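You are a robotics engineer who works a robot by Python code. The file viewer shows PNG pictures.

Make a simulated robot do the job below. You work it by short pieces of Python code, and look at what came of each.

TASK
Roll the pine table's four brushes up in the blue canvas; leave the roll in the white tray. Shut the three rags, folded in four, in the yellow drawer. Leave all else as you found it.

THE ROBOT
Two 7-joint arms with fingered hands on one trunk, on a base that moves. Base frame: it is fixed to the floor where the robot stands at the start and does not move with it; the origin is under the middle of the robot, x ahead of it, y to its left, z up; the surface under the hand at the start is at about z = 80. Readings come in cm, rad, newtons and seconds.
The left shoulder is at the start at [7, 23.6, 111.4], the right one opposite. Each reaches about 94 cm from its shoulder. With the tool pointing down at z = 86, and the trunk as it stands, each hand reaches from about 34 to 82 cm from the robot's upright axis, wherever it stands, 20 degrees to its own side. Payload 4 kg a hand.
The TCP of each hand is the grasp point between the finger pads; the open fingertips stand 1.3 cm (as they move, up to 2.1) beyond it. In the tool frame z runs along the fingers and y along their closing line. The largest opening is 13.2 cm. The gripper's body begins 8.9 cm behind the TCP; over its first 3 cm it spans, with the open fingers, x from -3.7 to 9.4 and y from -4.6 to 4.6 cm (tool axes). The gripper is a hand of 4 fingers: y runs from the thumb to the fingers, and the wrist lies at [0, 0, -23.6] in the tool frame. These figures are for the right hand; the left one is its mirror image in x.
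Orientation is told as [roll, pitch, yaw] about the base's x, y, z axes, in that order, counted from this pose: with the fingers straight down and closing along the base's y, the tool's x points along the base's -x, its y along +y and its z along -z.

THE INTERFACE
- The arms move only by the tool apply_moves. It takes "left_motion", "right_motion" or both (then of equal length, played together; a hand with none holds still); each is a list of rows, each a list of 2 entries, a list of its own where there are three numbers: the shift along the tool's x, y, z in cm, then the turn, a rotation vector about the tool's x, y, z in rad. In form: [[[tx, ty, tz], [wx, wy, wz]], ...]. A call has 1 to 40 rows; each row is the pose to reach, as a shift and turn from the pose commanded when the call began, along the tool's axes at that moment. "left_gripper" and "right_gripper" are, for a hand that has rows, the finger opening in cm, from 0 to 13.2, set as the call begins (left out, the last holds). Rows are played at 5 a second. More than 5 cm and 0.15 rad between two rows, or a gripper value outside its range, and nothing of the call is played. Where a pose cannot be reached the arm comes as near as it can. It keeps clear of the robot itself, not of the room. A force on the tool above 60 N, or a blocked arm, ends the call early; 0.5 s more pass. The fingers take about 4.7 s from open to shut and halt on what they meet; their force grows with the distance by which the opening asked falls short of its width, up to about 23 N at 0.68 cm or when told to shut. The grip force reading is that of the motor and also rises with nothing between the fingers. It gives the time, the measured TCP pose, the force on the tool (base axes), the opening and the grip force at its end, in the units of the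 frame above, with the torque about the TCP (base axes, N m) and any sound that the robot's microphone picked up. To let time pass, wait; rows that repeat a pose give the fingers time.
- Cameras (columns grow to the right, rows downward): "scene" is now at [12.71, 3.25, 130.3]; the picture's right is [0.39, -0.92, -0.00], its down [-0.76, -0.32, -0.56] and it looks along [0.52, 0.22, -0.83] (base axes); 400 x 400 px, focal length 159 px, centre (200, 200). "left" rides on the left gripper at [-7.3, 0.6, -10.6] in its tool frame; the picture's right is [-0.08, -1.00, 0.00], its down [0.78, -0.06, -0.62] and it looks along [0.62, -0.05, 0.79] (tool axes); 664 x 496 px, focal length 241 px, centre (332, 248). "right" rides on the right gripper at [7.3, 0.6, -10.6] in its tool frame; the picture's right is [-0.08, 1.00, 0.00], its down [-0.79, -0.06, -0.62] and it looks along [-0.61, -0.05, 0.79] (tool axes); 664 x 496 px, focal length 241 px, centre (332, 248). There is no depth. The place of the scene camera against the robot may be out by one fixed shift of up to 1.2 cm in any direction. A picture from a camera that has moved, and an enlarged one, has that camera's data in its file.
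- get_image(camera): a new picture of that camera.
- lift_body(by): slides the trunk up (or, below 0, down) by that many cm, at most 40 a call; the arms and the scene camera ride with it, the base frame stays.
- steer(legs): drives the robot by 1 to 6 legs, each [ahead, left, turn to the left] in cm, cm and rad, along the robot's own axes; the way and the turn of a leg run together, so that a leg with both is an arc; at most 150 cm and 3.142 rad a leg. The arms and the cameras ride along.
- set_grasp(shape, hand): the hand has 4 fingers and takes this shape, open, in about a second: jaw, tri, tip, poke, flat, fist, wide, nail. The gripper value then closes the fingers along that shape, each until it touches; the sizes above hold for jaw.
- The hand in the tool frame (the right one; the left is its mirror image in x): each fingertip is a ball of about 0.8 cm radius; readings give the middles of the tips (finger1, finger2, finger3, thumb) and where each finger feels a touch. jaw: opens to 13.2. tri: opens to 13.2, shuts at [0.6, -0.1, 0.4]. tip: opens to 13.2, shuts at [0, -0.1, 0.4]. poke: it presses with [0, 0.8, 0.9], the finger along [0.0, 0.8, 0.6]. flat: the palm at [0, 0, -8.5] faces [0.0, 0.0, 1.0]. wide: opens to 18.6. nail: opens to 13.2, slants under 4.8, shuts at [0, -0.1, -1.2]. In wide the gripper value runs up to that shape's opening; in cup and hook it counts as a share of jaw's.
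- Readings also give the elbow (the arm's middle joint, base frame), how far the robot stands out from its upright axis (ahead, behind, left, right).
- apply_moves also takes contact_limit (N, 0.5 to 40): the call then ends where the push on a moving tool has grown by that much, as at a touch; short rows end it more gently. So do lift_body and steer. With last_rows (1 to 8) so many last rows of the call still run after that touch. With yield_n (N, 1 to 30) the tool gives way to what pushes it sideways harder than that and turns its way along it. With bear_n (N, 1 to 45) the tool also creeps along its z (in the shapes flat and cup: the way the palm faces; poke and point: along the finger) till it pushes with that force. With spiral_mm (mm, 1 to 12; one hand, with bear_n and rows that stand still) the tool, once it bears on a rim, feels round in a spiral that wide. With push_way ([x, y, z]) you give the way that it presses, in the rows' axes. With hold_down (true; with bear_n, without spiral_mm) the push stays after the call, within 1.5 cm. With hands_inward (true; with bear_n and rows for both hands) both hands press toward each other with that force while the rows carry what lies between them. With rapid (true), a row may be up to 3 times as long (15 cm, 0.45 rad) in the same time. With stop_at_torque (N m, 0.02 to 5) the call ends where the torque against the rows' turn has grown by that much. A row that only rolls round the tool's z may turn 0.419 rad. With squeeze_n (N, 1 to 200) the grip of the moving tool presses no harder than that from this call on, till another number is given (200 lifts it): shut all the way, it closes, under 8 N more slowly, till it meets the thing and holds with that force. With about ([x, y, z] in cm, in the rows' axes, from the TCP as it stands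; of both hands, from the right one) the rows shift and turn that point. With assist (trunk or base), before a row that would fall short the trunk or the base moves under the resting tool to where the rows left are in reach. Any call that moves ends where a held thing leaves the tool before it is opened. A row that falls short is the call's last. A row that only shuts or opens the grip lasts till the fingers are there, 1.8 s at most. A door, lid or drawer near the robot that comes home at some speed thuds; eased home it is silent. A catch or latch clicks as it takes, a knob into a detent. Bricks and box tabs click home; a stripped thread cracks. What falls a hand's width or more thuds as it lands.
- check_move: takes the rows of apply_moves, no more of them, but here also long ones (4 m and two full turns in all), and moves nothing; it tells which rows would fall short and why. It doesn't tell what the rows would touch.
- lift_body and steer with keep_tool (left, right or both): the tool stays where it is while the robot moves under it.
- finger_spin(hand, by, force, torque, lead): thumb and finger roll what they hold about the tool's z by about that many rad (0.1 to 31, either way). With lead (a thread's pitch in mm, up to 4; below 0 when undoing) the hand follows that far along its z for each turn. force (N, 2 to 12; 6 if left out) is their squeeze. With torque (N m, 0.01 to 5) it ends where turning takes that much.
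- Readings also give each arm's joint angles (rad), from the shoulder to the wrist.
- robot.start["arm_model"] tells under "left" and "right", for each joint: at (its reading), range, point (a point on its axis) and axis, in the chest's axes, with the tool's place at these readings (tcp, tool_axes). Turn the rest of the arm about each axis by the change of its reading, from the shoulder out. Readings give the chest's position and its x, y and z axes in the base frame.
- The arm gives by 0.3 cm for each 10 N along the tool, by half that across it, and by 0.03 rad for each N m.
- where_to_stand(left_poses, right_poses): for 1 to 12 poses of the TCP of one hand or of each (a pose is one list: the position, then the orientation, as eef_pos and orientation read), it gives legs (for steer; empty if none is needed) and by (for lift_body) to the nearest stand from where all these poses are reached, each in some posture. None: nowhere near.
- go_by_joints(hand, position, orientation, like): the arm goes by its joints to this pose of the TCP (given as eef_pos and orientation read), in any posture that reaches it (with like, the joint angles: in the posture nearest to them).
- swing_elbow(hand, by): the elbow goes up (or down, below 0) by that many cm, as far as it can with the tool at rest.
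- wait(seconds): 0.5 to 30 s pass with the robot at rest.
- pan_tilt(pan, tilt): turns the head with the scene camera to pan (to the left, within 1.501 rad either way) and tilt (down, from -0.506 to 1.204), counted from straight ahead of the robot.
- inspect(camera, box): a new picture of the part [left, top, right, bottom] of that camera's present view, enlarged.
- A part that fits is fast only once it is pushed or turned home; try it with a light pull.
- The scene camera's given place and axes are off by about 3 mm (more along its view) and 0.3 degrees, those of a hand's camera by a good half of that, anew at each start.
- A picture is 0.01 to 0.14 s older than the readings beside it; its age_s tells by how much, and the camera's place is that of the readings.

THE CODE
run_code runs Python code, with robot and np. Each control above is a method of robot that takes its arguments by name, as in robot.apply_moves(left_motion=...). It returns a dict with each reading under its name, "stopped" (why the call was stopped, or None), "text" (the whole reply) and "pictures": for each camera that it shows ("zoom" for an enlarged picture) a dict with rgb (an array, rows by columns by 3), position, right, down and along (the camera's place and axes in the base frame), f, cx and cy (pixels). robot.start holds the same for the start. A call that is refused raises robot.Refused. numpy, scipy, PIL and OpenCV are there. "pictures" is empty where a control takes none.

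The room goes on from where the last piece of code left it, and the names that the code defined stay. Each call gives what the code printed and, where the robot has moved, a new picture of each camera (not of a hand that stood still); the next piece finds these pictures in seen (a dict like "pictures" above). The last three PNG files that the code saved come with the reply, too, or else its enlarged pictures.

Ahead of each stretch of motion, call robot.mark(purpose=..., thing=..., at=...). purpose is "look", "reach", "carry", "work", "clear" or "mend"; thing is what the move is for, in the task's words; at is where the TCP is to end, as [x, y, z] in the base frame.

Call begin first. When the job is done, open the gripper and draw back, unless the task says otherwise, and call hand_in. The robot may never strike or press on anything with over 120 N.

Request:
begin()

```text
The code runs in /workdir/runs/start0.
time: 0.0
left_eef_pos: [50.81, 43.92, 91.18]
left_orientation: [-0.003, 0.002, 0.001]
left_force: [0.0, 0.0, 0.0]
left_wrist_torque: [0.0, 0.0, 0.0]
left_grip_width: 13.19
left_gripper_force: 0.0
left_shape: jaw
left_fingertips: [[-2.35, 7.4, 0.42], [-0.01, 7.39, 0.51], [2.24, 7.39, 0.51], [0.03, -7.55, 0.39]]
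left_joint angles: [-0.553, 2.316, 0.353, 1.738, -1.119, 0.55, -2.501]
left_elbow: [22.31, 48.29, 130.5]
right_eef_pos: [57.99, -8.58, 85.44]
right_orientation: [0.0, 0.007, 0.002]
right_force: [0.0, 0.0, 0.0]
right_wrist_torque: [0.0, 0.0, 0.0]
right_grip_width: 13.19
right_gripper_force: 0.0
right_shape: jaw
right_fingertips: [[2.28, 7.46, 0.49], [0.04, 7.41, 0.52], [-2.27, 7.41, 0.5], [-0.03, -7.47, 0.34]]
right_joint angles: [1.984, 0.26, -2.061, 1.491, -1.225, 0.431, 1.206]
right_elbow: [39.0, -29.81, 123.78]
trunk travel left (down, up): [-59.3, 34.7]
robot x, y, heading: [0.09, -0.08, -0.004]
stands out: [63.0, 29.0, 57.0, 38.0]
chest position: [0.44, 0.13, 111.33]
chest axes: [[1.0, 0.0, -0.0038], [0.0, 1.0, -0.0013], [0.0038, 0.0013, 1.0]]
head pan, tilt: [0.405, 0.967]
at 0 s; pictures: scene, right, left
```

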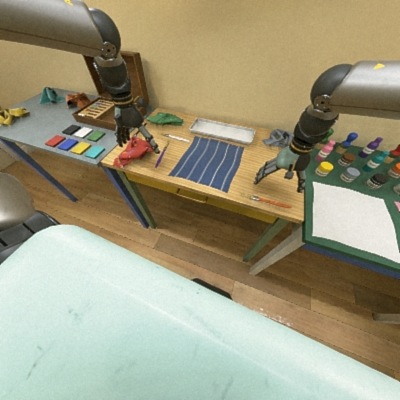

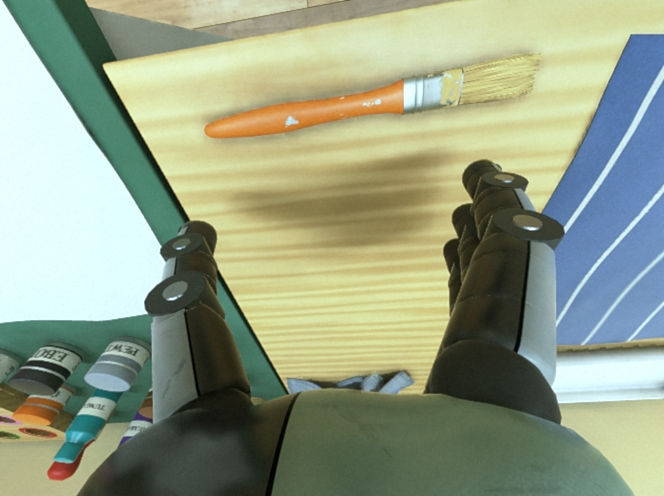

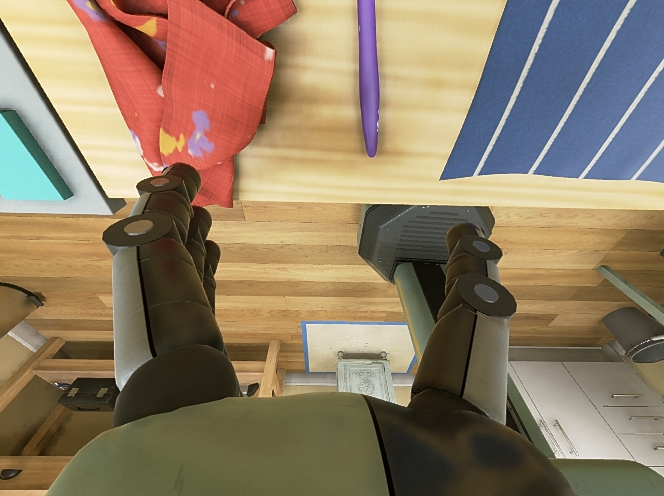

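```python
import numpy as np, cv2, json
from PIL import Image
print(robot.start.keys())
print({k:v for k,v in robot.start.items() if k not in('pictures','text')})
for k,p in robot.start['pictures'].items():
    print(k,{a:b for a,b in p.items() if a!='rgb'})
r=robot.inspect(camera='scene',box=[100,90,320,250])
print(r['text'])
print({a:b for a,b in r['pictures']['zoom'].items() if a!='rgb'}, r['pictures']['zoom']['rgb'].shape)
```

```text
dict_keys(['stopped', 'text', 'time', 'left_eef_pos', 'left_orientation', 'left_force', 'left_wrist_torque', 'left_grip_width', 'left_gripper_force', 'left_shape', 'left_fingertips', 'left_joint angles', 'left_elbow', 'right_eef_pos', 'right_orientation', 'right_force', 'right_wrist_torque', 'right_grip_width', 'right_gripper_force', 'right_shape', 'right_fingertips', 'right_joint angles', 'right_elbow', 'trunk travel left (down, up)', 'robot x, y, heading', 'stands out', 'chest position', 'chest axes', 'head pan, tilt', 'pictures', 'arm_model'])
{'stopped': None, 'time': 0.0, 'left_eef_pos': [50.81, 43.92, 91.18], 'left_orientation': [-0.003, 0.002, 0.001], 'left_force': [0.0, 0.0, 0.0], 'left_wrist_torque': [0.0, 0.0, 0.0], 'left_grip_width': 13.19, 'left_gripper_force': 0.0, 'left_shape': 'jaw', 'left_fingertips': [[-2.35, 7.4, 0.42], [-0.01, 7.39, 0.51], [2.24, 7.39, 0.51], [0.03, -7.55, 0.39]], 'left_joint angles': [-0.553, 2.316, 0.353, 1.738, -1.119, 0.55, -2.501], 'left_elbow': [22.31, 48.29, 130.5], 'right_eef_pos': [57.99, -8.58, 85.44], 'right_orientation': [0.0, 0.007, 0.002], 'right_force': [0.0, 0.0, 0.0], 'right_wrist_torque': [0.0, 0.0, 0.0], 'right_grip_width': 13.19, 'right_gripper_force': 0.0, 'right_shape': 'jaw', 'right_fingertips': [[2.28, 7.46, 0.49], [0.04, 7.41, 0.52], [-2.27, 7.41, 0.5], [-0.03, -7.47, 0.34]],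 'right_joint angles': [1.984, 0.26, -2.061, 1.491, -1.225, 0.431, 1.206], 'right_elbow': [39.0, -29.81, 123.78], 'trunk travel left (down, up)': [-59.3, 34.7], 'robot x, y, heading': [0.09, -0.08, -0.004], 'stands out': [63.0, 29.0, 57.0, 38.0], 'chest position': [0.44, 0.13, 111.33], 'chest axes': [[1.0, 0.0, -0.0038], [0.0, 1.0, -0.0013], [0.0038, 0.0013, 1.0]], 'head pan, tilt': [0.405, 0.967], 'arm_model': {'left': {'at': [-0.55379, 2.31658, 0.35221, 1.73922, -1.11858, 0.55013, -2.50141], 'range': [[-1.15192, 2.96706], [-0.40143, 2.56563], [-2.56563, 2.56563], [0.03491, 2.51327], [-1.46608, 1.46608], [-2.00713, 2.00713], [-3.00197, 3.00197]], 'point': [[6.58, 16.09, 0.07], [6.58, 23.41, 0.08], [10.28, 31.06, 6.12], [21.83, 48.17, 19.34], [47.51, 40.42, 10.68], [49.99, 43.71, 4.0], [50.02, 43.7, -1.5]], 'axis': [[0.0, -1.0, -0.0013], [0.8525, 0.0007, -0.5227], [-0.3547, -0.7339, -0.5794], [-0.0663, 0.6378, -0.7673], [-0.5059, -0.6843, -0.5251], [-0.8025, 0.5966, -0.0042], [-0.005, 0.0004, 1.0]], 'slides': [False, False, False, False, False, False, False], 'tcp': [50.11, 43.7, -19.63], 'tool_axes': [[-1.0, -0.0009, -0.005], [-0.0009, 1.0, -0.0004], [0.005, -0.0004, -1.0]]}, 'right': {'at': [1.98444, 0.25988, -2.06176, 1.49069, -1.22452, 0.43162, 1.20532], 'range': [[-1.15192, 2.96706], [-0.40143, 2.56563], [-2.56563, 2.56563], [0.03491, 2.51327], [-1.46608, 1.46608], [-2.00713, 2.00713], [-3.00197, 3.00197]], 'point': [[6.58, -16.37, 0.03], [6.58, -23.69, 0.02], [15.79, -26.37, 4.1], [38.52, -29.96, 12.56], [54.29, -7.74, 5.3], [57.36, -8.89, -1.83], [57.35, -8.87, -7.33]], 'axis': [[0.0, -1.0, -0.0013], [0.4053, 0.0011, -0.9142], [0.8835, -0.2574, 0.3914], [-0.2467, 0.4546, 0.8559], [0.8488, -0.3249, 0.4172], [0.3562, 0.9344, 0.0029], [-0.0001, 0.0032, -1.0]], 'slides':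 [False, False, False, False, False, False, False], 'tcp': [57.35, -8.81, -25.47], 'tool_axes': [[-1.0, -0.0013, 0.0001], [-0.0013, 1.0, 0.0032], [-0.0001, 0.0032, -1.0]]}}}
scene {'position': array([ 12.71,   3.25, 130.3 ]), 'right': array([ 3.937e-01, -9.192e-01, -3.000e-04]), 'down': array([-0.7588, -0.3248, -0.5646]), 'along': array([ 0.5189,  0.2225, -0.8254]), 'f': 159.1, 'cx': 200.0, 'cy': 200.0, 'age_s': 0.027}
right {'position': array([50.77, -8.1 , 96.17]), 'right': array([ 7.77e-02,  9.97e-01, -6.00e-04]), 'down': array([ 0.7898, -0.0611,  0.6103]), 'along': array([ 0.6084, -0.048 , -0.7921]), 'f': 241.3, 'cx': 332.0, 'cy': 248.0, 'age_s': 0.049}
left {'position': array([ 58.06,  44.44, 101.81]), 'right': array([ 0.077 , -0.997 ,  0.0033]), 'down': array([-0.7831, -0.0585,  0.6191]), 'along': array([-0.6171, -0.0503, -0.7852]), 'f': 241.3, 'cx': 332.0, 'cy': 248.0, 'age_s': 0.042}
1.82 times; it has an f, cx and cy of its own
{'position': array([ 12.71,   3.25, 130.3 ]), 'right': array([ 3.937e-01, -9.192e-01, -3.000e-04]), 'down': array([-0.7588, -0.3248, -0.5646]), 'along': array([ 0.5189,  0.2225, -0.8254]), 'f': 289.2, 'cx': 181.8, 'cy': 254.5, 'age_s': 0.027} (400, 400, 3)
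at 0 s; pictures: 002_zoom.png
```

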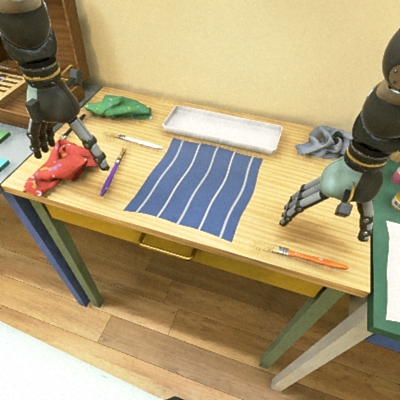

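```python
def zoom(cam,box,name=None,scale=2):
    r=robot.inspect(camera=cam,box=list(box))
    p=r['pictures']['zoom']
    if name:
        im=Image.fromarray(p['rgb'])
        if scale!=1: im=im.resize((int(im.width*scale),int(im.height*scale)),Image.LANCZOS)
        im.save(name)
    return p
def ray(p,u,v):
    d=np.array(p['along'])+np.array(p['right'])*(u-p['cx'])/p['f']+np.array(p['down'])*(v-p['cy'])/p['f']
    return np.array(p['position']),d/np.linalg.norm(d)
def onz(p,u,v,z):
    o,d=ray(p,u,v); return o+d*(z-o[2])/d[2]
def proj(p,X):
    q=np.array(X,float)-np.array(p['position'])
    a=q@np.array(p['along'])
    return np.stack([p['cx']+p['f']*(q@np.array(p['right']))/a,p['cy']+p['f']*(q@np.array(p['down']))/a],-1)
def tri(*obs):
    A=np.zeros((3,3));b=np.zeros(3)
    R=[ray(*o) for o in obs]
    for o,d in R:
        M=np.eye(3)-np.outer(d,d);A+=M;b+=M@o
    X=np.linalg.solve(A,b)
    return X,[np.linalg.norm(np.cross(X-o,d)) for o,d in R]
z1=zoom('scene',[98,102,178,182],'a.png')
z2=zoom('scene',[165,105,265,205],'b.png')
z3=zoom('scene',[235,120,325,230],'c.png')
```

```text
at 0 s; pictures: a.png, b.png, c.png
```

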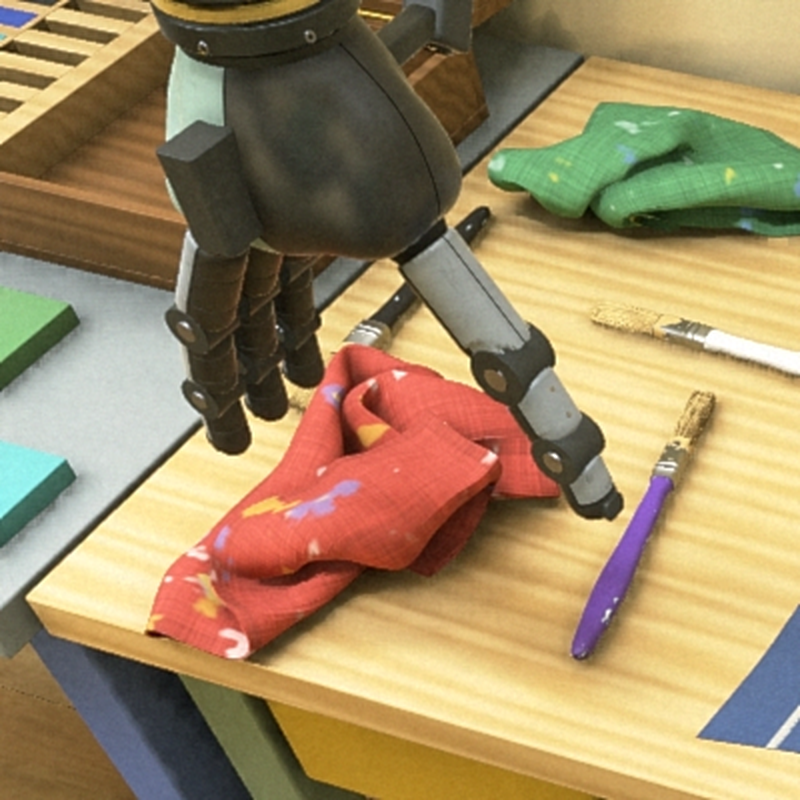

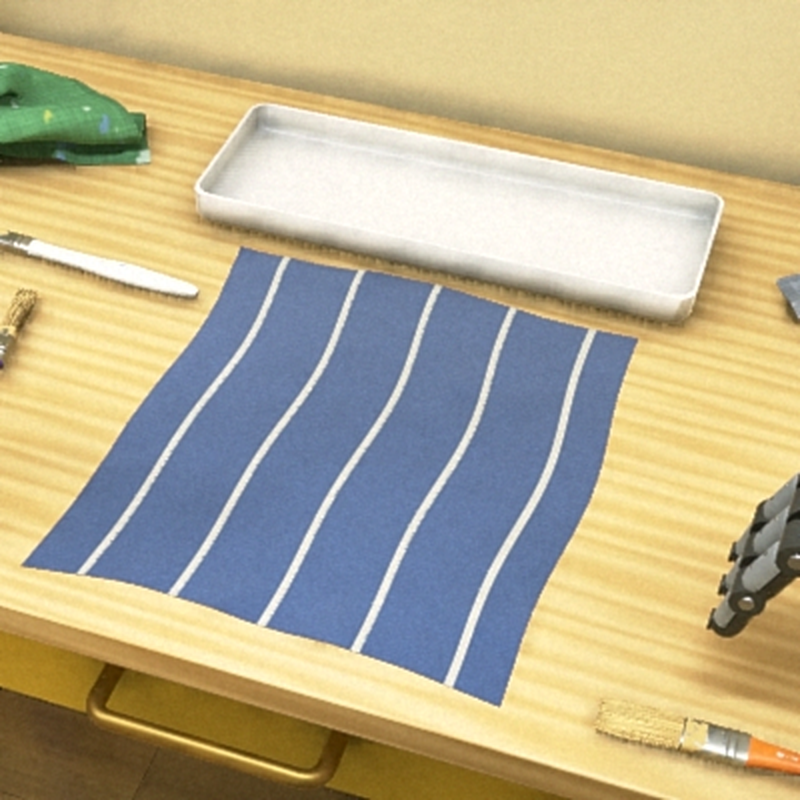

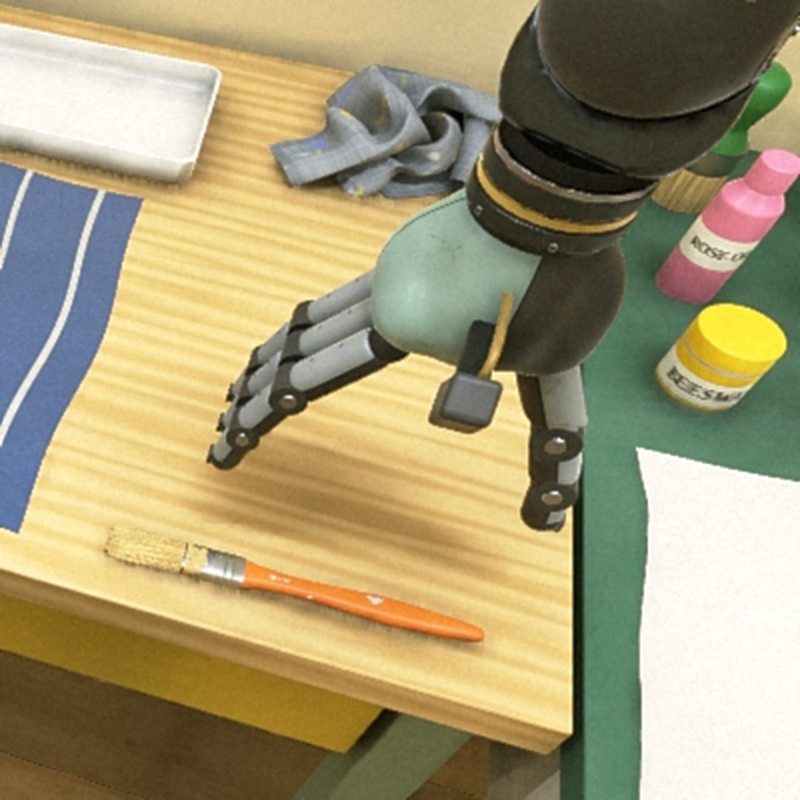

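```python
S=robot.start['pictures']
# orange handle tip
print(tri((z3,484/2,635/2),(S['right'],205,130)))
print('canvas near right',tri((z2,501/2,706/2),(S['right'],630,34)))
print('canvas near left',tri((z2,23/2,566/2),(S['left'],440,179)))
print('purple tip',tri((z1,579/2,657/2),(S['left'],371,156)))
print('table corner',tri((z3,572/2,736/2),(S['right'],103,65)))
def ortho(ps,x0,x1,y0,y1,z,res=10,name=None,grid=5):
    # top-down map: up = +x, left = +y
    H=int((x1-x0)*res);W=int((y1-y0)*res)
    xs=x1-(np.arange(H)+.5)/res; ys=y1-(np.arange(W)+.5)/res
    X=np.stack(list(np.meshgrid(xs,ys,indexing='ij'))+[np.full((H,W),z)],-1)
    out=np.zeros((H,W,3),np.uint8)
    for p in ps:
        uv=proj(p,X).astype(np.float32)-0.5
        a=(X-np.array(p['position']))@np.array(p['along'])
        h,w=p['rgb'].shape[:2]
        m=(uv[...,0]>=0)&(uv[...,0]<=w-1)&(uv[...,1]>=0)&(uv[...,1]<=h-1)&(a>0)
        im=cv2.remap(np.ascontiguousarray(p['rgb']),uv[...,0],uv[...,1],cv2.INTER_CUBIC)
        out[m]=im[m]
    raw=out.copy()
    if grid:
        ov=out.copy()
        for x in np.arange(np.ceil(x0/grid)*grid,x1,grid):
            r=int((x1-x)*res);cv2.line(ov,(0,r),(W,r),(0,0,0),1)
        for y in np.arange(np.ceil(y0/grid)*grid,y1,grid):
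            c=int((y1-y)*res);cv2.line(ov,(c,0),(c,H),(0,0,0),1)
        out=cv2.addWeighted(out,.75,ov,.25,0)
        for x in np.arange(np.ceil(x0/grid)*grid,x1,grid):
            r=int((x1-x)*res);cv2.putText(out,'%g'%x,(2,r-2),0,.42,(255,0,255),1,cv2.LINE_AA)
        for y in np.arange(np.ceil(y0/grid)*grid,y1,grid):
            c=int((y1-y)*res);cv2.putText(out,'%g'%y,(c+2,12),0,.42,(255,0,255),1,cv2.LINE_AA)
    if name: Image.fromarray(out).save(name)
    return raw
def tiles(x0,x1,y0,y1,z,size=66,cam='scene',ref=None):
    ref=ref or robot.get_image(camera=cam)['pictures'][cam]
    C=np.array([[x,y,z] for x in np.linspace(x0,x1,5) for y in np.linspace(y0,y1,5)])
    uv=proj(ref,C);h,w=ref['rgb'].shape[:2]
    u0,v0=np.maximum(uv.min(0)-2,0);u1,v1=np.minimum(uv.max(0)+2,[w,h])
    ps=[ref]
    nu=max(1,int(np.ceil((u1-u0)/(size-3))));nv=max(1,int(np.ceil((v1-v0)/(size-3))))
    for i in range(nu):
        for j in range(nv):
            a=int(min(max(u0+i*(size-3),0),w-size));b=int(min(max(v0+j*(size-3),0),h-size))
            ps.append(zoom(cam,[a,b,a+size,b+size]))
    return ps
T0=tiles(40,95,-30,70,80)
ortho(T0,35,100,-35,75,80,res=12,name='map.png');
```

```text
(array([ 53.11739619, -15.09511225,  81.93190534]), [np.float64(0.08563737760089962), np.float64(0.08563737760090445)])
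canvas near right (array([51.17387716,  7.72504194, 79.76894243]), [np.float64(0.5720540070449622), np.float64(0.5720540070449637)])
canvas near left (array([50.08385404, 33.93572002, 80.62596999]), [np.float64(0.09998691501474986), np.float64(0.09998691501474503)])
purple tip (array([51.77829557, 40.71113174, 81.15752855]), [np.float64(0.13185369752648207), np.float64(0.13185369752648618)])
table corner (array([ 49.96881774, -19.93591518,  80.51570405]), [np.float64(0.0059069202285223004), np.float64(0.005906920228528266)])
at 0 s; pictures: map.png
```

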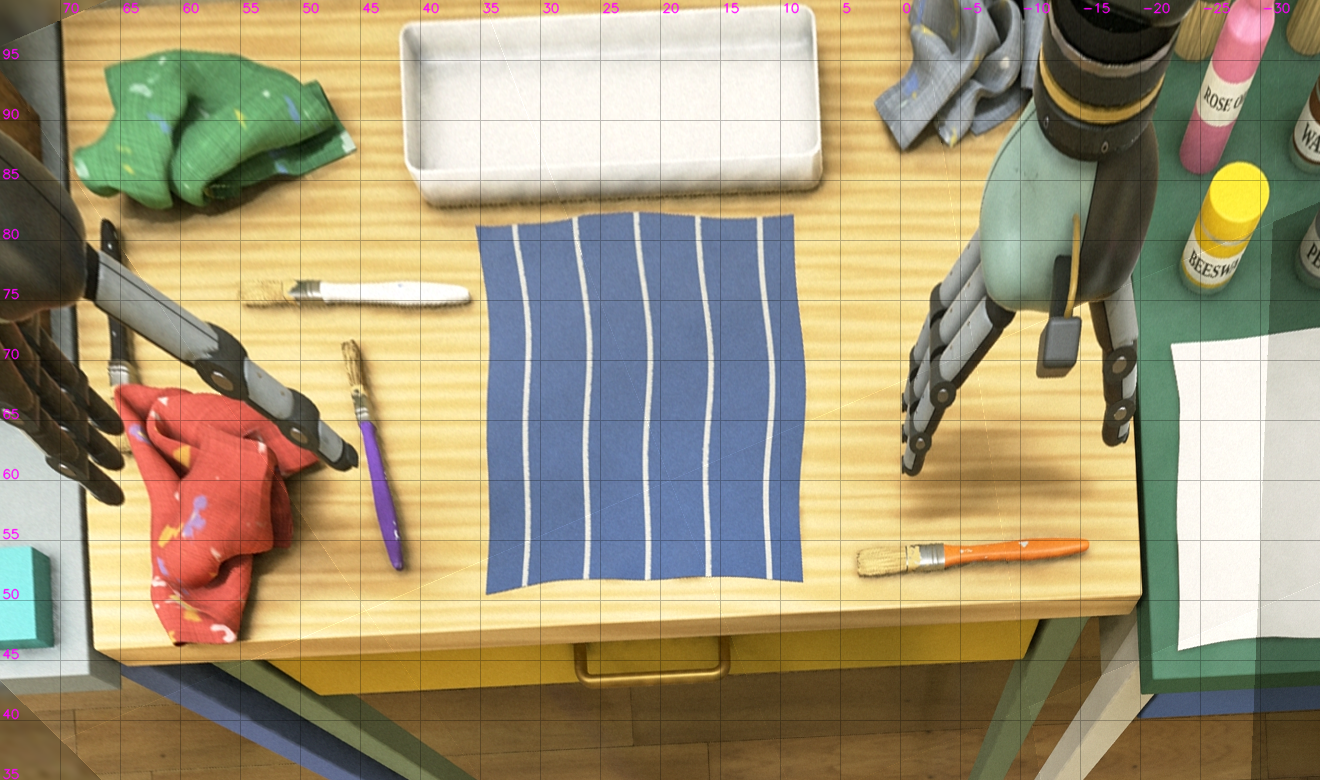

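```python
from scipy.spatial.transform import Rotation as Rot, Slerp
from scipy.optimize import least_squares
R0=np.diag([-1.,1,-1])
def Rof(rpy): return Rot.from_euler('xyz',rpy).as_matrix()@R0
def rpyof(R): return Rot.from_matrix(R@R0.T).as_euler('xyz')
def Rz(a): return Rot.from_euler('z',a).as_matrix()
def Ry(a): return Rot.from_euler('y',a).as_matrix()
def Rx(a): return Rot.from_euler('x',a).as_matrix()
AM=robot.start['arm_model']
def fk(h,q,pts=False):
    m=AM[h];R=np.eye(3);t=np.zeros(3);P=[]
    for i in range(7):
        a=np.array(m['axis'][i]);a=a/np.linalg.norm(a);p=np.array(m['point'][i])
        P.append(R@p+t)
        Ri=Rot.from_rotvec(a*(q[i]-m['at'][i])).as_matrix()
        t=R@(p-Ri@p)+t;R=R@Ri
    T=R@np.array(m['tcp'])+t;RT=R@np.array(m['tool_axes']).T
    return (T,RT,np.array(P)) if pts else (T,RT)
def ik(h,p,R,base=(0,0,0),zc=111.33,q0=None):
    m=AM[h];lo,hi=np.array(m['range']).T
    Rb=Rz(base[2]);pc=Rb.T@(np.array(p)-np.array([base[0]+.44,base[1]+.13,zc]));Rc=Rb.T@R
    q0=np.clip(np.array(m['at'] if q0 is None else q0),lo+.06,hi-.06)
    def f(q):
        T,RT=fk(h,q);return np.r_[T-pc,20*Rot.from_matrix(RT@Rc.T).as_rotvec(),0.03*(q-q0)]
    s=least_squares(f,q0,bounds=(lo+.04,hi-.04),max_nfev=60)
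    return s.x,np.linalg.norm(s.fun[:6])
for h in('left','right'):
    T,RT,P=fk(h,AM[h]['at'],True);print(h,np.linalg.norm(np.diff(P,axis=0),axis=1).round(1))
L=S['left']
for uv,z in [((358,250),25),((390,283),25),((495,225),25),((400,265),28),((450,265),28)]: print(uv,onz(L,*uv,z).round(1))
Image.fromarray(L['rgb']).resize((1328,992),Image.LANCZOS).save('a.png')
zd=zoom('scene',[110,160,290,240],'b.png',3)
```

```text
left [ 7.3 10.4 24.5 28.2  7.8  5.5]
right [ 7.3 10.4 24.5 28.2  7.8  5.5]
(358, 250) [-2.6 28.9 25. ]
(390, 283) [-20.7  11.4  25. ]
(495, 225) [ 13.3 -21.1  25. ]
(400, 265) [-6.8 11.  28. ]
(450, 265) [-5.2 -9.6 28. ]
at 0 s; pictures: a.png, b.png
```

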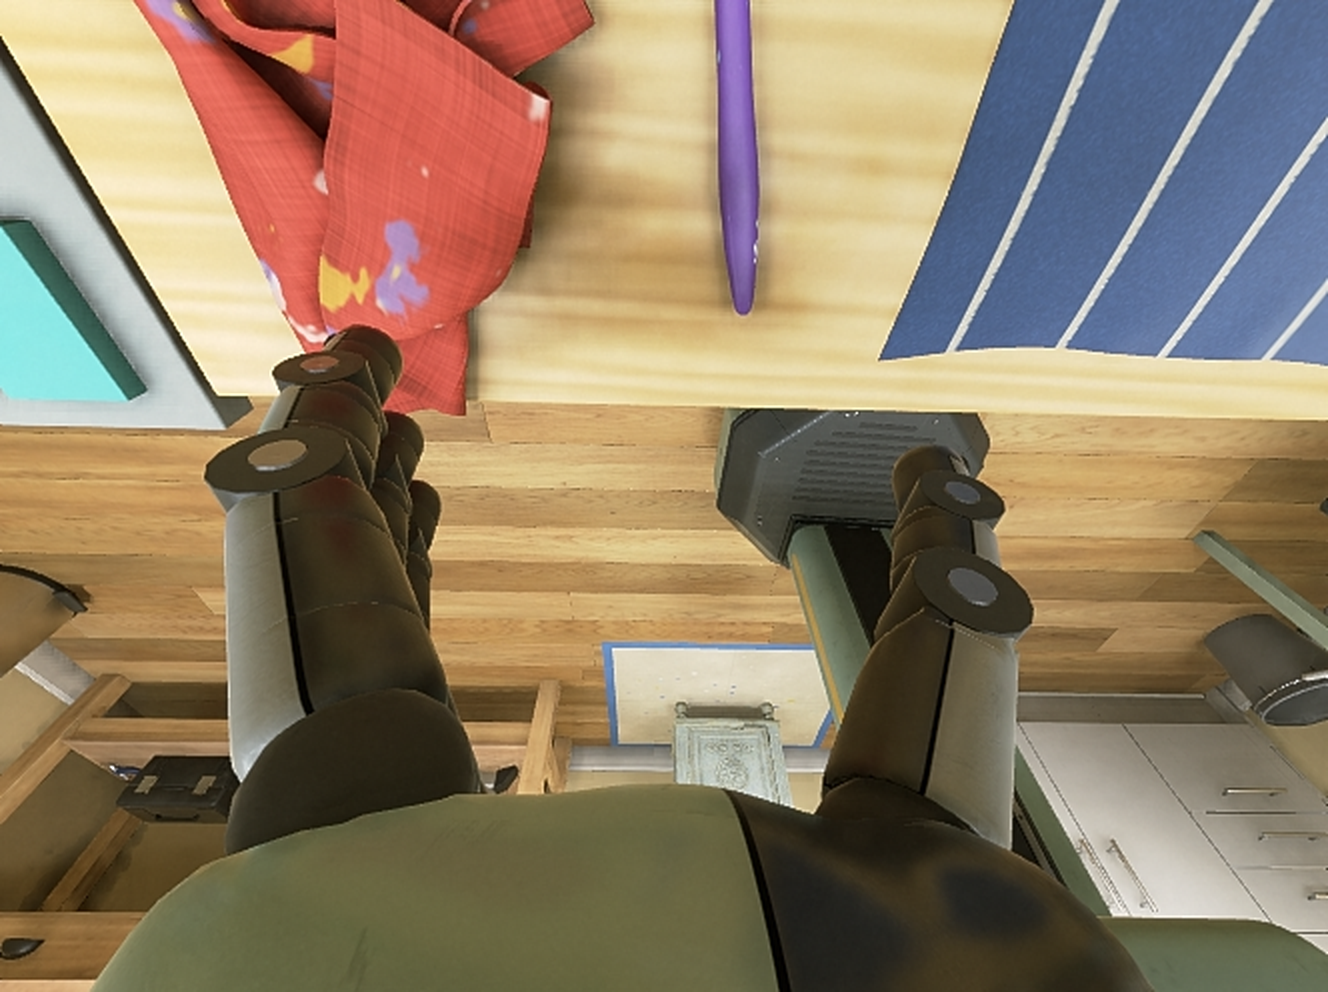

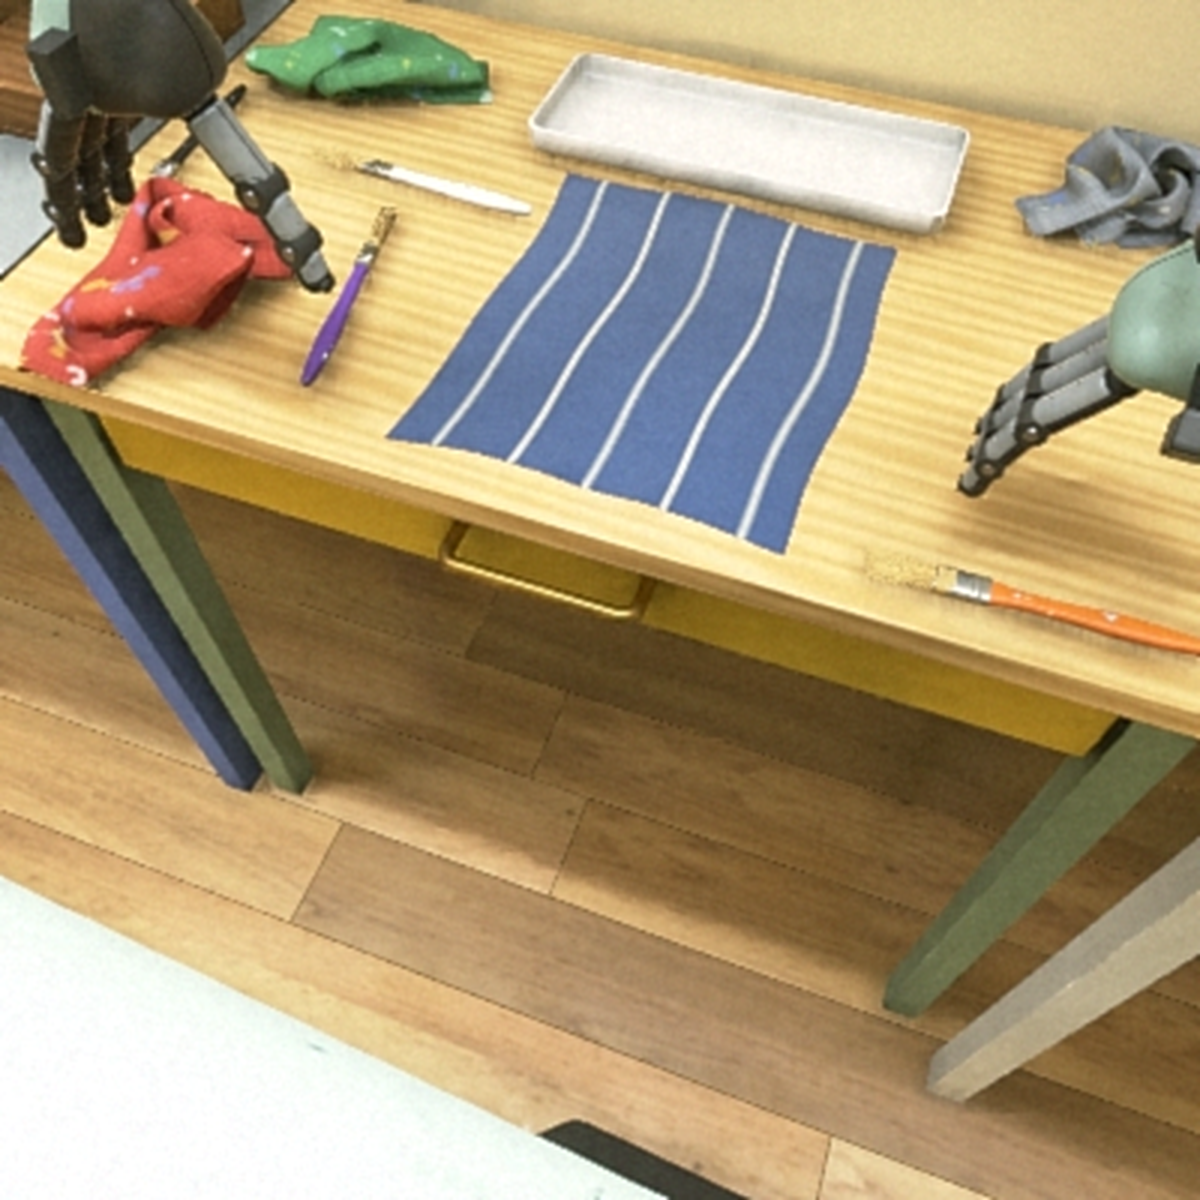

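```python
def TR(yaw,tilt=0,side=0):
    # tilt>0: wrist leans away from robot (rotation about base +y); side>0: rotation about base +x (wrist leans to -y)
    return Ry(tilt)@Rx(side)@Rz(yaw)@R0
for bx,zc in [(12,111.3),(16,111.3),(20,111.3),(16,120),(20,120),(20,128)]:
    print('base',bx,zc)
    for h,y in(('left',27),('right',17)):
        for x in(56,66,76):
            q=ik(h,[x,y,83],TR(np.pi/2),(bx,22,0),zc)[0]
            print('  ',h,x,[round(ik(h,[x,y,83],TR(np.pi/2,np.radians(t)),(bx,22,0),zc,q)[1],1) for t in(-60,-40,0,30,45,60)])
    print('  far',[round(ik(h,p,TR(np.pi/2),(bx,22,0),zc)[1],1) for h,p in[('left',[90,60,81]),('right',[93,-6,81]),('left',[89,28,84]),('left',[50,30,81])]])
```

```text
base 12 111.3
   left 56 [np.float64(9.5), np.float64(7.0), np.float64(5.8), np.float64(8.9), np.float64(11.2), np.float64(13.7)]
   left 66 [np.float64(7.6), np.float64(6.5), np.float64(7.9), np.float64(12.3), np.float64(15.0), np.float64(17.7)]
   left 76 [np.float64(8.4), np.float64(7.8), np.float64(11.2), np.float64(16.4), np.float64(19.3), np.float64(22.2)]
   right 56 [np.float64(3.0), np.float64(0.0), np.float64(0.0), np.float64(0.0), np.float64(0.0), np.float64(3.5)]
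   right 66 [np.float64(0.0), np.float64(0.0), np.float64(0.0), np.float64(0.5), np.float64(4.5), np.float64(8.2)]
   right 76 [np.float64(0.0), np.float64(0.0), np.float64(0.0), np.float64(5.2), np.float64(9.2), np.float64(9.2)]
  far [np.float64(9.0), np.float64(4.6), np.float64(16.5), np.float64(4.0)]
base 16 111.3
   left 56 [np.float64(11.9), np.float64(8.4), np.float64(5.3), np.float64(7.8), np.float64(10.0), np.float64(12.3)]
   left 66 [np.float64(7.7), np.float64(6.4), np.float64(6.9), np.float64(10.9), np.float64(13.4), np.float64(16.0)]
   left 76 [np.float64(7.8), np.float64(7.0), np.float64(9.8), np.float64(14.7), np.float64(17.5), np.float64(20.3)]
   right 56 [np.float64(4.7), np.float64(0.6), np.float64(0.0), np.float64(0.0), np.float64(0.0), np.float64(1.5)]
   right 66 [np.float64(0.7), np.float64(0.0), np.float64(0.0), np.float64(0.0), np.float64(2.6), np.float64(6.4)]
   right 76 [np.float64(0.0), np.float64(0.0), np.float64(0.0), np.float64(3.3), np.float64(7.3), np.float64(6.9)]
  far [np.float64(6.6), np.float64(2.4), np.float64(14.5), np.float64(3.9)]
base 20 111.3
   left 56 [np.float64(14.5), np.float64(10.4), np.float64(5.1), np.float64(6.9), np.float64(8.8), np.float64(11.1)]
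   left 66 [np.float64(8.6), np.float64(6.7), np.float64(6.1), np.float64(9.5), np.float64(11.9), np.float64(14.5)]
   left 76 [np.float64(7.6), np.float64(6.6), np.float64(8.5), np.float64(13.1), np.float64(15.8), np.float64(18.6)]
   right 56 [np.float64(6.7), np.float64(2.3), np.float64(0.0), np.float64(0.0), np.float64(0.0), np.float64(0.0)]
   right 66 [np.float64(2.2), np.float64(0.0), np.float64(0.0), np.float64(0.0), np.float64(0.7), np.float64(4.4)]
   right 76 [np.float64(0.0), np.float64(0.0), np.float64(0.0), np.float64(1.4), np.float64(5.5), np.float64(9.1)]
  far [np.float64(4.4), np.float64(0.4), np.float64(12.6), np.float64(4.4)]
base 16 120
   left 56 [np.float64(12.9), np.float64(9.8), np.float64(7.9), np.float64(10.5), np.float64(12.8), np.float64(15.3)]
   left 66 [np.float64(11.2), np.float64(9.3), np.float64(9.5), np.float64(13.3), np.float64(15.9), np.float64(18.7)]
   left 76 [np.float64(12.0), np.float64(10.5), np.float64(12.4), np.float64(17.0), np.float64(19.8), np.float64(22.7)]
   right 56 [np.float64(5.7), np.float64(0.0), np.float64(0.0), np.float64(0.0), np.float64(0.0), np.float64(1.9)]
   right 66 [np.float64(1.4), np.float64(0.0), np.float64(0.0), np.float64(0.0), np.float64(2.7), np.float64(6.6)]
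   right 76 [np.float64(0.0), np.float64(0.0), np.float64(0.0), np.float64(3.3), np.float64(7.4), np.float64(11.3)]
  far [np.float64(9.4), np.float64(2.7), np.float64(17.2), np.float64(6.8)]
base 20 120
   left 56 [np.float64(14.7), np.float64(11.2), np.float64(7.7), np.float64(9.7), np.float64(11.8), np.float64(14.3)]
   left 66 [np.float64(11.4), np.float64(9.2), np.float64(8.7), np.float64(12.1), np.float64(14.5), np.float64(17.2)]
   left 76 [np.float64(11.5), np.float64(9.8), np.float64(11.1), np.float64(15.4), np.float64(18.2), np.float64(21.0)]
   right 56 [np.float64(7.3), np.float64(1.2), np.float64(0.0), np.float64(0.0), np.float64(0.0), np.float64(0.0)]
   right 66 [np.float64(3.1), np.float64(0.0), np.float64(0.0), np.float64(0.0), np.float64(0.8), np.float64(4.8)]
   right 76 [np.float64(0.0), np.float64(0.0), np.float64(0.0), np.float64(1.4), np.float64(5.5), np.float64(9.4)]
  far [np.float64(7.0), np.float64(0.5), np.float64(15.2), np.float64(7.0)]
base 20 128
   left 56 [np.float64(17.3), np.float64(14.0), np.float64(11.5), np.float64(13.6), np.float64(15.6), np.float64(18.1)]
   left 66 [np.float64(15.9), np.float64(13.3), np.float64(12.5), np.float64(15.6), np.float64(18.0), np.float64(20.7)]
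   left 76 [np.float64(16.3), np.float64(14.3), np.float64(14.9), np.float64(18.8), np.float64(21.4), np.float64(24.2)]
   right 56 [np.float64(7.3), np.float64(1.3), np.float64(0.0), np.float64(0.0), np.float64(0.0), np.float64(1.0)]
   right 66 [np.float64(3.4), np.float64(0.0), np.float64(0.0), np.float64(0.0), np.float64(1.5), np.float64(5.6)]
   right 76 [np.float64(0.0), np.float64(0.0), np.float64(0.0), np.float64(2.1), np.float64(6.1), np.float64(10.1)]
  far [np.float64(11.3), np.float64(1.3), np.float64(18.9), np.float64(11.0)]
at 0 s; pictures: none, as the robot has not moved
```

```python
np.set_printoptions(precision=2,suppress=True,linewidth=170)
rng=np.random.default_rng(0)
def multi(h,p,R,base,zc=111.33,n=40):
    lo,hi=np.array(AM[h]['range']).T;out=[]
    for i in range(n):
        q,e=ik(h,p,R,base,zc,rng.uniform(lo,hi))
        if e<.1:
            P=fk(h,q,True)[2];out.append((np.minimum(q-lo,hi-q).min(),q,P[3]))
    out.sort(key=lambda a:-a[0]);return out
for h,p in(('left',[60,28,83]),('right',[60,16,83]),('left',[61,43,81])):
    print(h,p)
    for m,q,e in multi(h,p,TR(np.pi/2),(18,22,0))[:7]: print('  %.2f'%m,q,e)
cur={h:(np.array(robot.start[h+'_eef_pos']),Rof(robot.start[h+'_orientation'])) for h in('left','right')}
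def row(h,p,R,ref=None):
    p0,Rr=ref or cur[h]
    return [list(map(float,Rr.T@(np.array(p,float)-p0))),list(map(float,Rot.from_matrix(Rr.T@R).as_rotvec()))]
print(robot.check_move(left_motion=[row('left',[43,21,86],TR(np.pi/2)),row('left',[42,5,83],TR(np.pi/2)),row('left',[42,5,83],TR(np.pi/2,.7))])['text'])
```

```text
left [60, 28, 83]
  0.04 [ 2.45 -0.   -2.53  2.13 -0.4   0.39  0.34] [30.63 21.46 25.26]
  0.04 [ 1.78  0.4  -1.71  2.06 -1.43  0.14  0.09] [39.19 33.91  6.62]
  0.04 [ 1.78  0.4  -1.71  2.06 -1.43  0.14  0.09] [39.19 33.91  6.62]
  0.04 [ 1.78  0.4  -1.71  2.06 -1.43  0.14  0.09] [39.19 33.91  6.62]
  0.04 [ 1.78  0.4  -1.71  2.06 -1.43  0.14  0.09] [39.19 33.91  6.62]
  0.04 [ 1.78  0.4  -1.71  2.06 -1.43  0.14  0.09] [39.19 33.91  6.62]
right [60, 16, 83]
  0.42 [ 2.11  0.29 -2.1   2.1  -1.01  0.28  0.17] [ 36.5  -31.09  16.35]
  0.41 [ 2.13  0.28 -2.12  2.1  -0.99  0.29  0.18] [ 36.34 -30.86  16.75]
  0.41 [ 2.08  0.31 -2.06  2.09 -1.06  0.27  0.16] [ 36.92 -31.65  15.28]
  0.36 [ 2.2   0.24 -2.2   2.11 -0.88  0.31  0.21] [ 35.4  -29.52  18.79]
  0.26 [ 1.96  0.35 -1.93  2.08 -1.21  0.22  0.13] [ 38.   -33.01  11.96]
  0.21 [ 1.92  0.37 -1.88  2.08 -1.26  0.21  0.12] [ 38.31 -33.36  10.82]
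  0.16 [ 1.88  0.38 -1.83  2.07 -1.31  0.19  0.11] [ 38.61 -33.67   9.57]
left [61, 43, 81]
  0.29 [ 2.04  0.75 -2.15  2.18 -1.18  0.15 -0.2 ] [31.59 45.07 11.12]
  0.20 [ 1.96  0.78 -2.04  2.18 -1.26  0.13 -0.22] [31.74 45.83  9.08]
  0.16 [ 2.23  0.63 -2.41  2.2  -0.95  0.2  -0.16] [31.13 42.11 16.33]
  0.04 [-0.9   2.53  0.71  2.2  -0.93  0.21 -0.15] [31.09 41.78 16.77]
  0.04 [-0.9   2.53  0.71  2.2  -0.93  0.21 -0.15] [31.09 41.78 16.77]
  0.04 [-0.9   2.53  0.71  2.2  -0.93  0.21 -0.15] [31.09 41.78 16.77]
  0.04 [-0.9   2.53  0.71  2.2  -0.93  0.21 -0.15] [31.09 41.78 16.77]
left hand would fall short: row 2, 3 (row 2: joint 1, 2 at its end (1 is at the shoulder); short by 8.3 cm and 0.0 rad; another posture of the arm reaches the last pose; with assist the robot looks for a place from which the rows are in reach)
left fingertips at the last pose, as now bent (base frame): [[35.9, 7.2, 87.5], [35.9, 4.9, 87.5], [35.9, 2.6, 87.5], [47.4, 4.9, 77.9]]
at 0 s; pictures: scene
```

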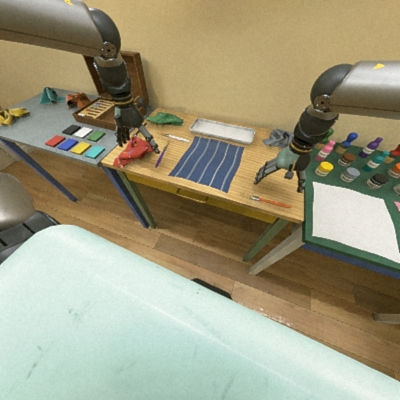

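```python
q0=np.array(AM['left']['at'])
for tgt in ([43,20,93],[43,20,98]):
  q1,e=ik('left',tgt,TR(0.18),(0,0,0),q0=[2.1,.65,-2.15,2.1,-1.1,.2,-1.6]);print(q1,e)
  for t in np.linspace(0,1,9):
    T,RT,P=fk('left',q0+(q1-q0)*t,True);print((T+[.44,.13,111.33]).round(0),RT[:,2].round(2),(P[3]+[.44,.13,111.33]).round(0))
za=zoom('right',[190,20,560,160],'a.png',2)
zb=zoom('scene',[145,120,205,180],'b.png',2)
zc=zoom('scene',[240,178,300,225],'c.png',2)
```

```text
[ 2.33  0.72 -2.08  2.18 -1.28  0.47 -1.58] 1.4968598508796202e-05
[51. 44. 92.] [ 0. -0. -1.] [ 22.  48. 131.]
[45. 50. 93.] [ 0.09 -0.1  -0.99] [ 14.  53. 129.]
[42. 50. 90.] [ 0.15 -0.27 -0.95] [  8.  56. 123.]
[42. 43. 86.] [ 0.17 -0.46 -0.87] [  8.  58. 116.]
[44. 34. 86.] [ 0.11 -0.6  -0.79] [ 12.  58. 110.]
[44. 24. 87.] [-0.01 -0.64 -0.77] [ 18.  56. 109.]
[43. 17. 89.] [-0.1  -0.54 -0.83] [ 25.  53. 112.]
[42. 16. 91.] [-0.11 -0.32 -0.94] [ 29.  49. 120.]
[43. 20. 93.] [ 0. -0. -1.] [ 28.  44. 130.]
[ 2.42  0.72 -2.04  2.14 -1.35  0.59 -1.62] 2.231347716132072e-05
[51. 44. 92.] [ 0. -0. -1.] [ 22.  48. 131.]
[45. 50. 93.] [ 0.09 -0.11 -0.99] [ 13.  53. 129.]
[42. 50. 91.] [ 0.16 -0.29 -0.94] [  8.  56. 123.]
[42. 43. 88.] [ 0.18 -0.49 -0.85] [  7.  58. 116.]
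[44. 34. 88.] [ 0.11 -0.63 -0.77] [ 12.  58. 111.]
[45. 24. 90.] [-0.01 -0.67 -0.74] [ 18.  56. 110.]
[44. 18. 93.] [-0.11 -0.56 -0.82] [ 25.  53. 114.]
[43. 16. 95.] [-0.11 -0.32 -0.94] [ 28.  49. 122.]
[43. 20. 98.] [ 0. -0. -1.] [ 27.  44. 132.]
at 0 s; pictures: a.png, b.png, c.png
```

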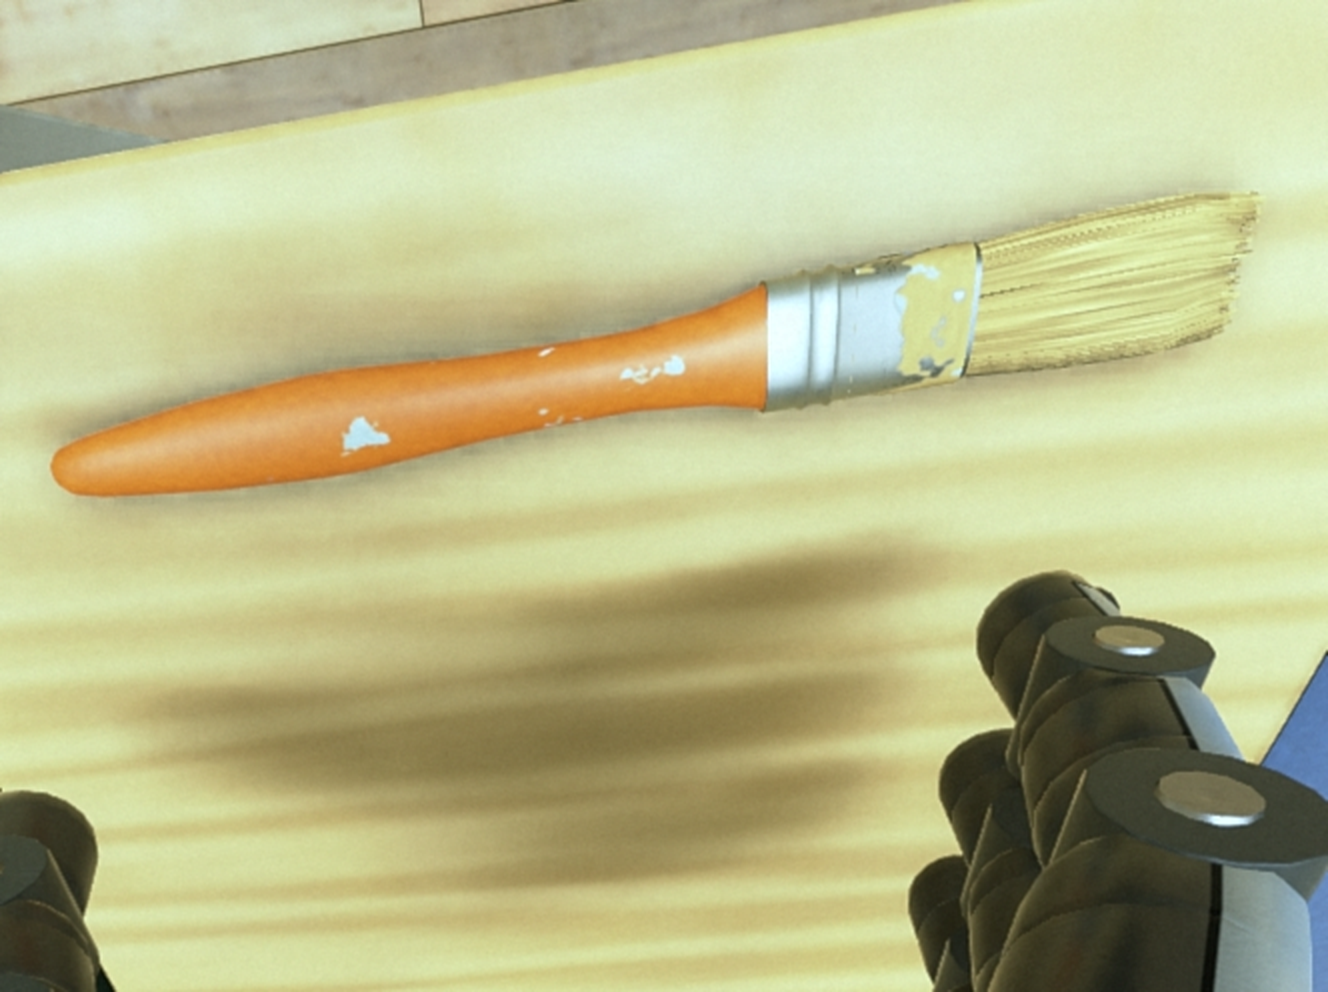

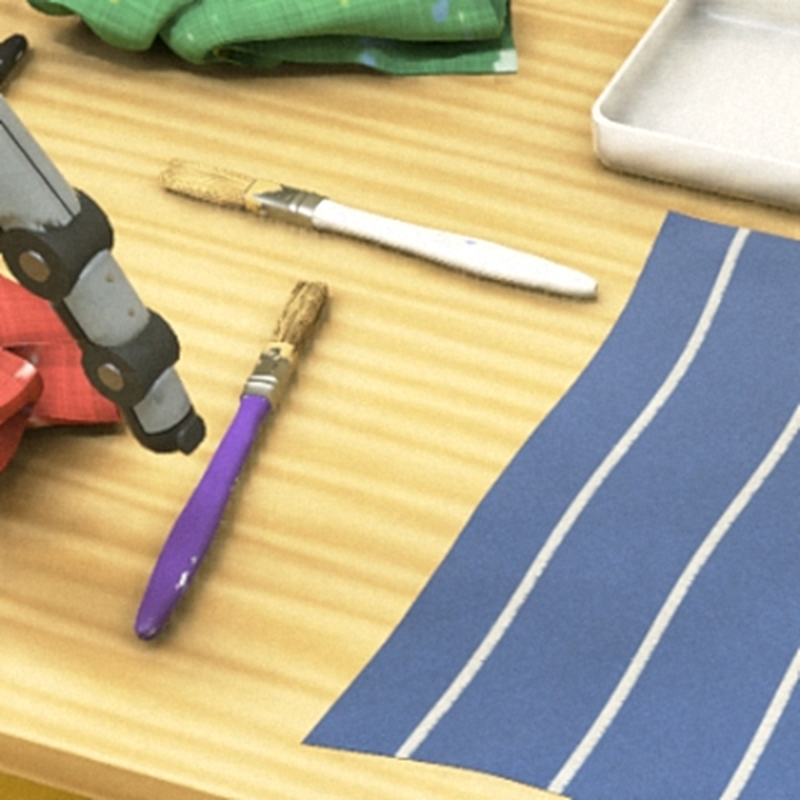

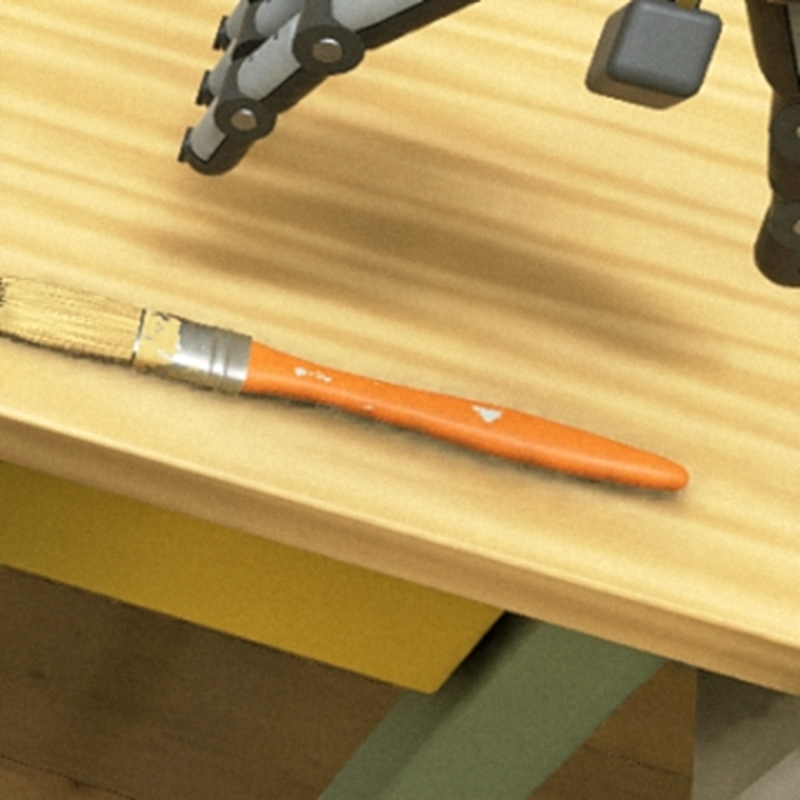

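```python
last=None
def upd(r,show=True):
    global last
    last=r
    for h in('left','right'):
        if h+'_eef_pos' in r: meas[h]=(np.array(r[h+'_eef_pos']),Rof(r[h+'_orientation']))
    if show: brief(r)
    return r
meas={}
def brief(r):
    print('t',r.get('time'),'stopped:',r.get('stopped'))
    for h in('left','right'):
        if h+'_eef_pos' in r: print(' ',h[0],r[h+'_eef_pos'],r[h+'_orientation'],'F',r[h+'_force'],'w',r[h+'_grip_width'],'gf',r[h+'_gripper_force'])
    for l in r['text'].split('\n'):
        if any(k in l for k in('touch','sound','short','heard','thud','click','left the','slip')): print('   |',l[:400])
robot.mark(purpose='reach',thing='purple brush',at=[61.5,43.6,95])
r=upd(robot.go_by_joints(hand='left',position=[44.3,19.8,95],orientation=[0,0,0.18],like=[2.33,0.72,-2.08,2.18,-1.28,0.47,-1.58]))
print(r['text'])
```

```text
t 7.4 stopped: None
  l [44.27, 19.82, 95.0] [-0.004, 0.005, 0.18] F [0.0, -0.1, -0.1] w 13.19 gf 0.0
  r [57.99, -8.67, 85.46] [0.0, 0.009, 0.002] F [0.1, 0.1, -0.2] w 13.19 gf 0.1
time: 7.4
left_eef_pos: [44.27, 19.82, 95.0]
left_orientation: [-0.004, 0.005, 0.18]
left_force: [0.0, -0.1, -0.1]
left_wrist_torque: [0.02, -0.01, 0.0]
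left_grip_width: 13.19
left_gripper_force: 0.0
left_shape: jaw
left_fingertips: [[-2.35, 7.4, 0.42], [-0.01, 7.39, 0.51], [2.24, 7.39, 0.51], [0.03, -7.55, 0.39]]
left_joint angles: [2.433, 0.674, -2.161, 2.14, -1.218, 0.545, -1.597]
left_elbow: [27.02, 43.21, 132.1]
right_eef_pos: [57.99, -8.67, 85.46]
right_orientation: [0.0, 0.009, 0.002]
right_force: [0.1, 0.1, -0.2]
right_wrist_torque: [-0.02, 0.01, 0.0]
right_grip_width: 13.19
right_gripper_force: 0.1
right_shape: jaw
right_fingertips: [[2.28, 7.46, 0.49], [0.04, 7.41, 0.52], [-2.27, 7.41, 0.5], [-0.03, -7.47, 0.34]]
right_joint angles: [1.981, 0.26, -2.058, 1.487, -1.23, 0.429, 1.203]
right_elbow: [38.98, -29.79, 123.68]
trunk travel left (down, up): [-59.3, 34.7]
robot x, y, heading: [0.09, -0.08, -0.004]
stands out: [63.0, 29.0, 51.0, 38.0]
chest position: [0.4, 0.06, 111.39]
chest axes: [[1.0, 0.0, -0.0037], [0.0, 1.0, -0.0006], [0.0037, 0.0006, 1.0]]
head pan, tilt: [0.405, 0.967]
at 7 s; pictures: scene, left
```

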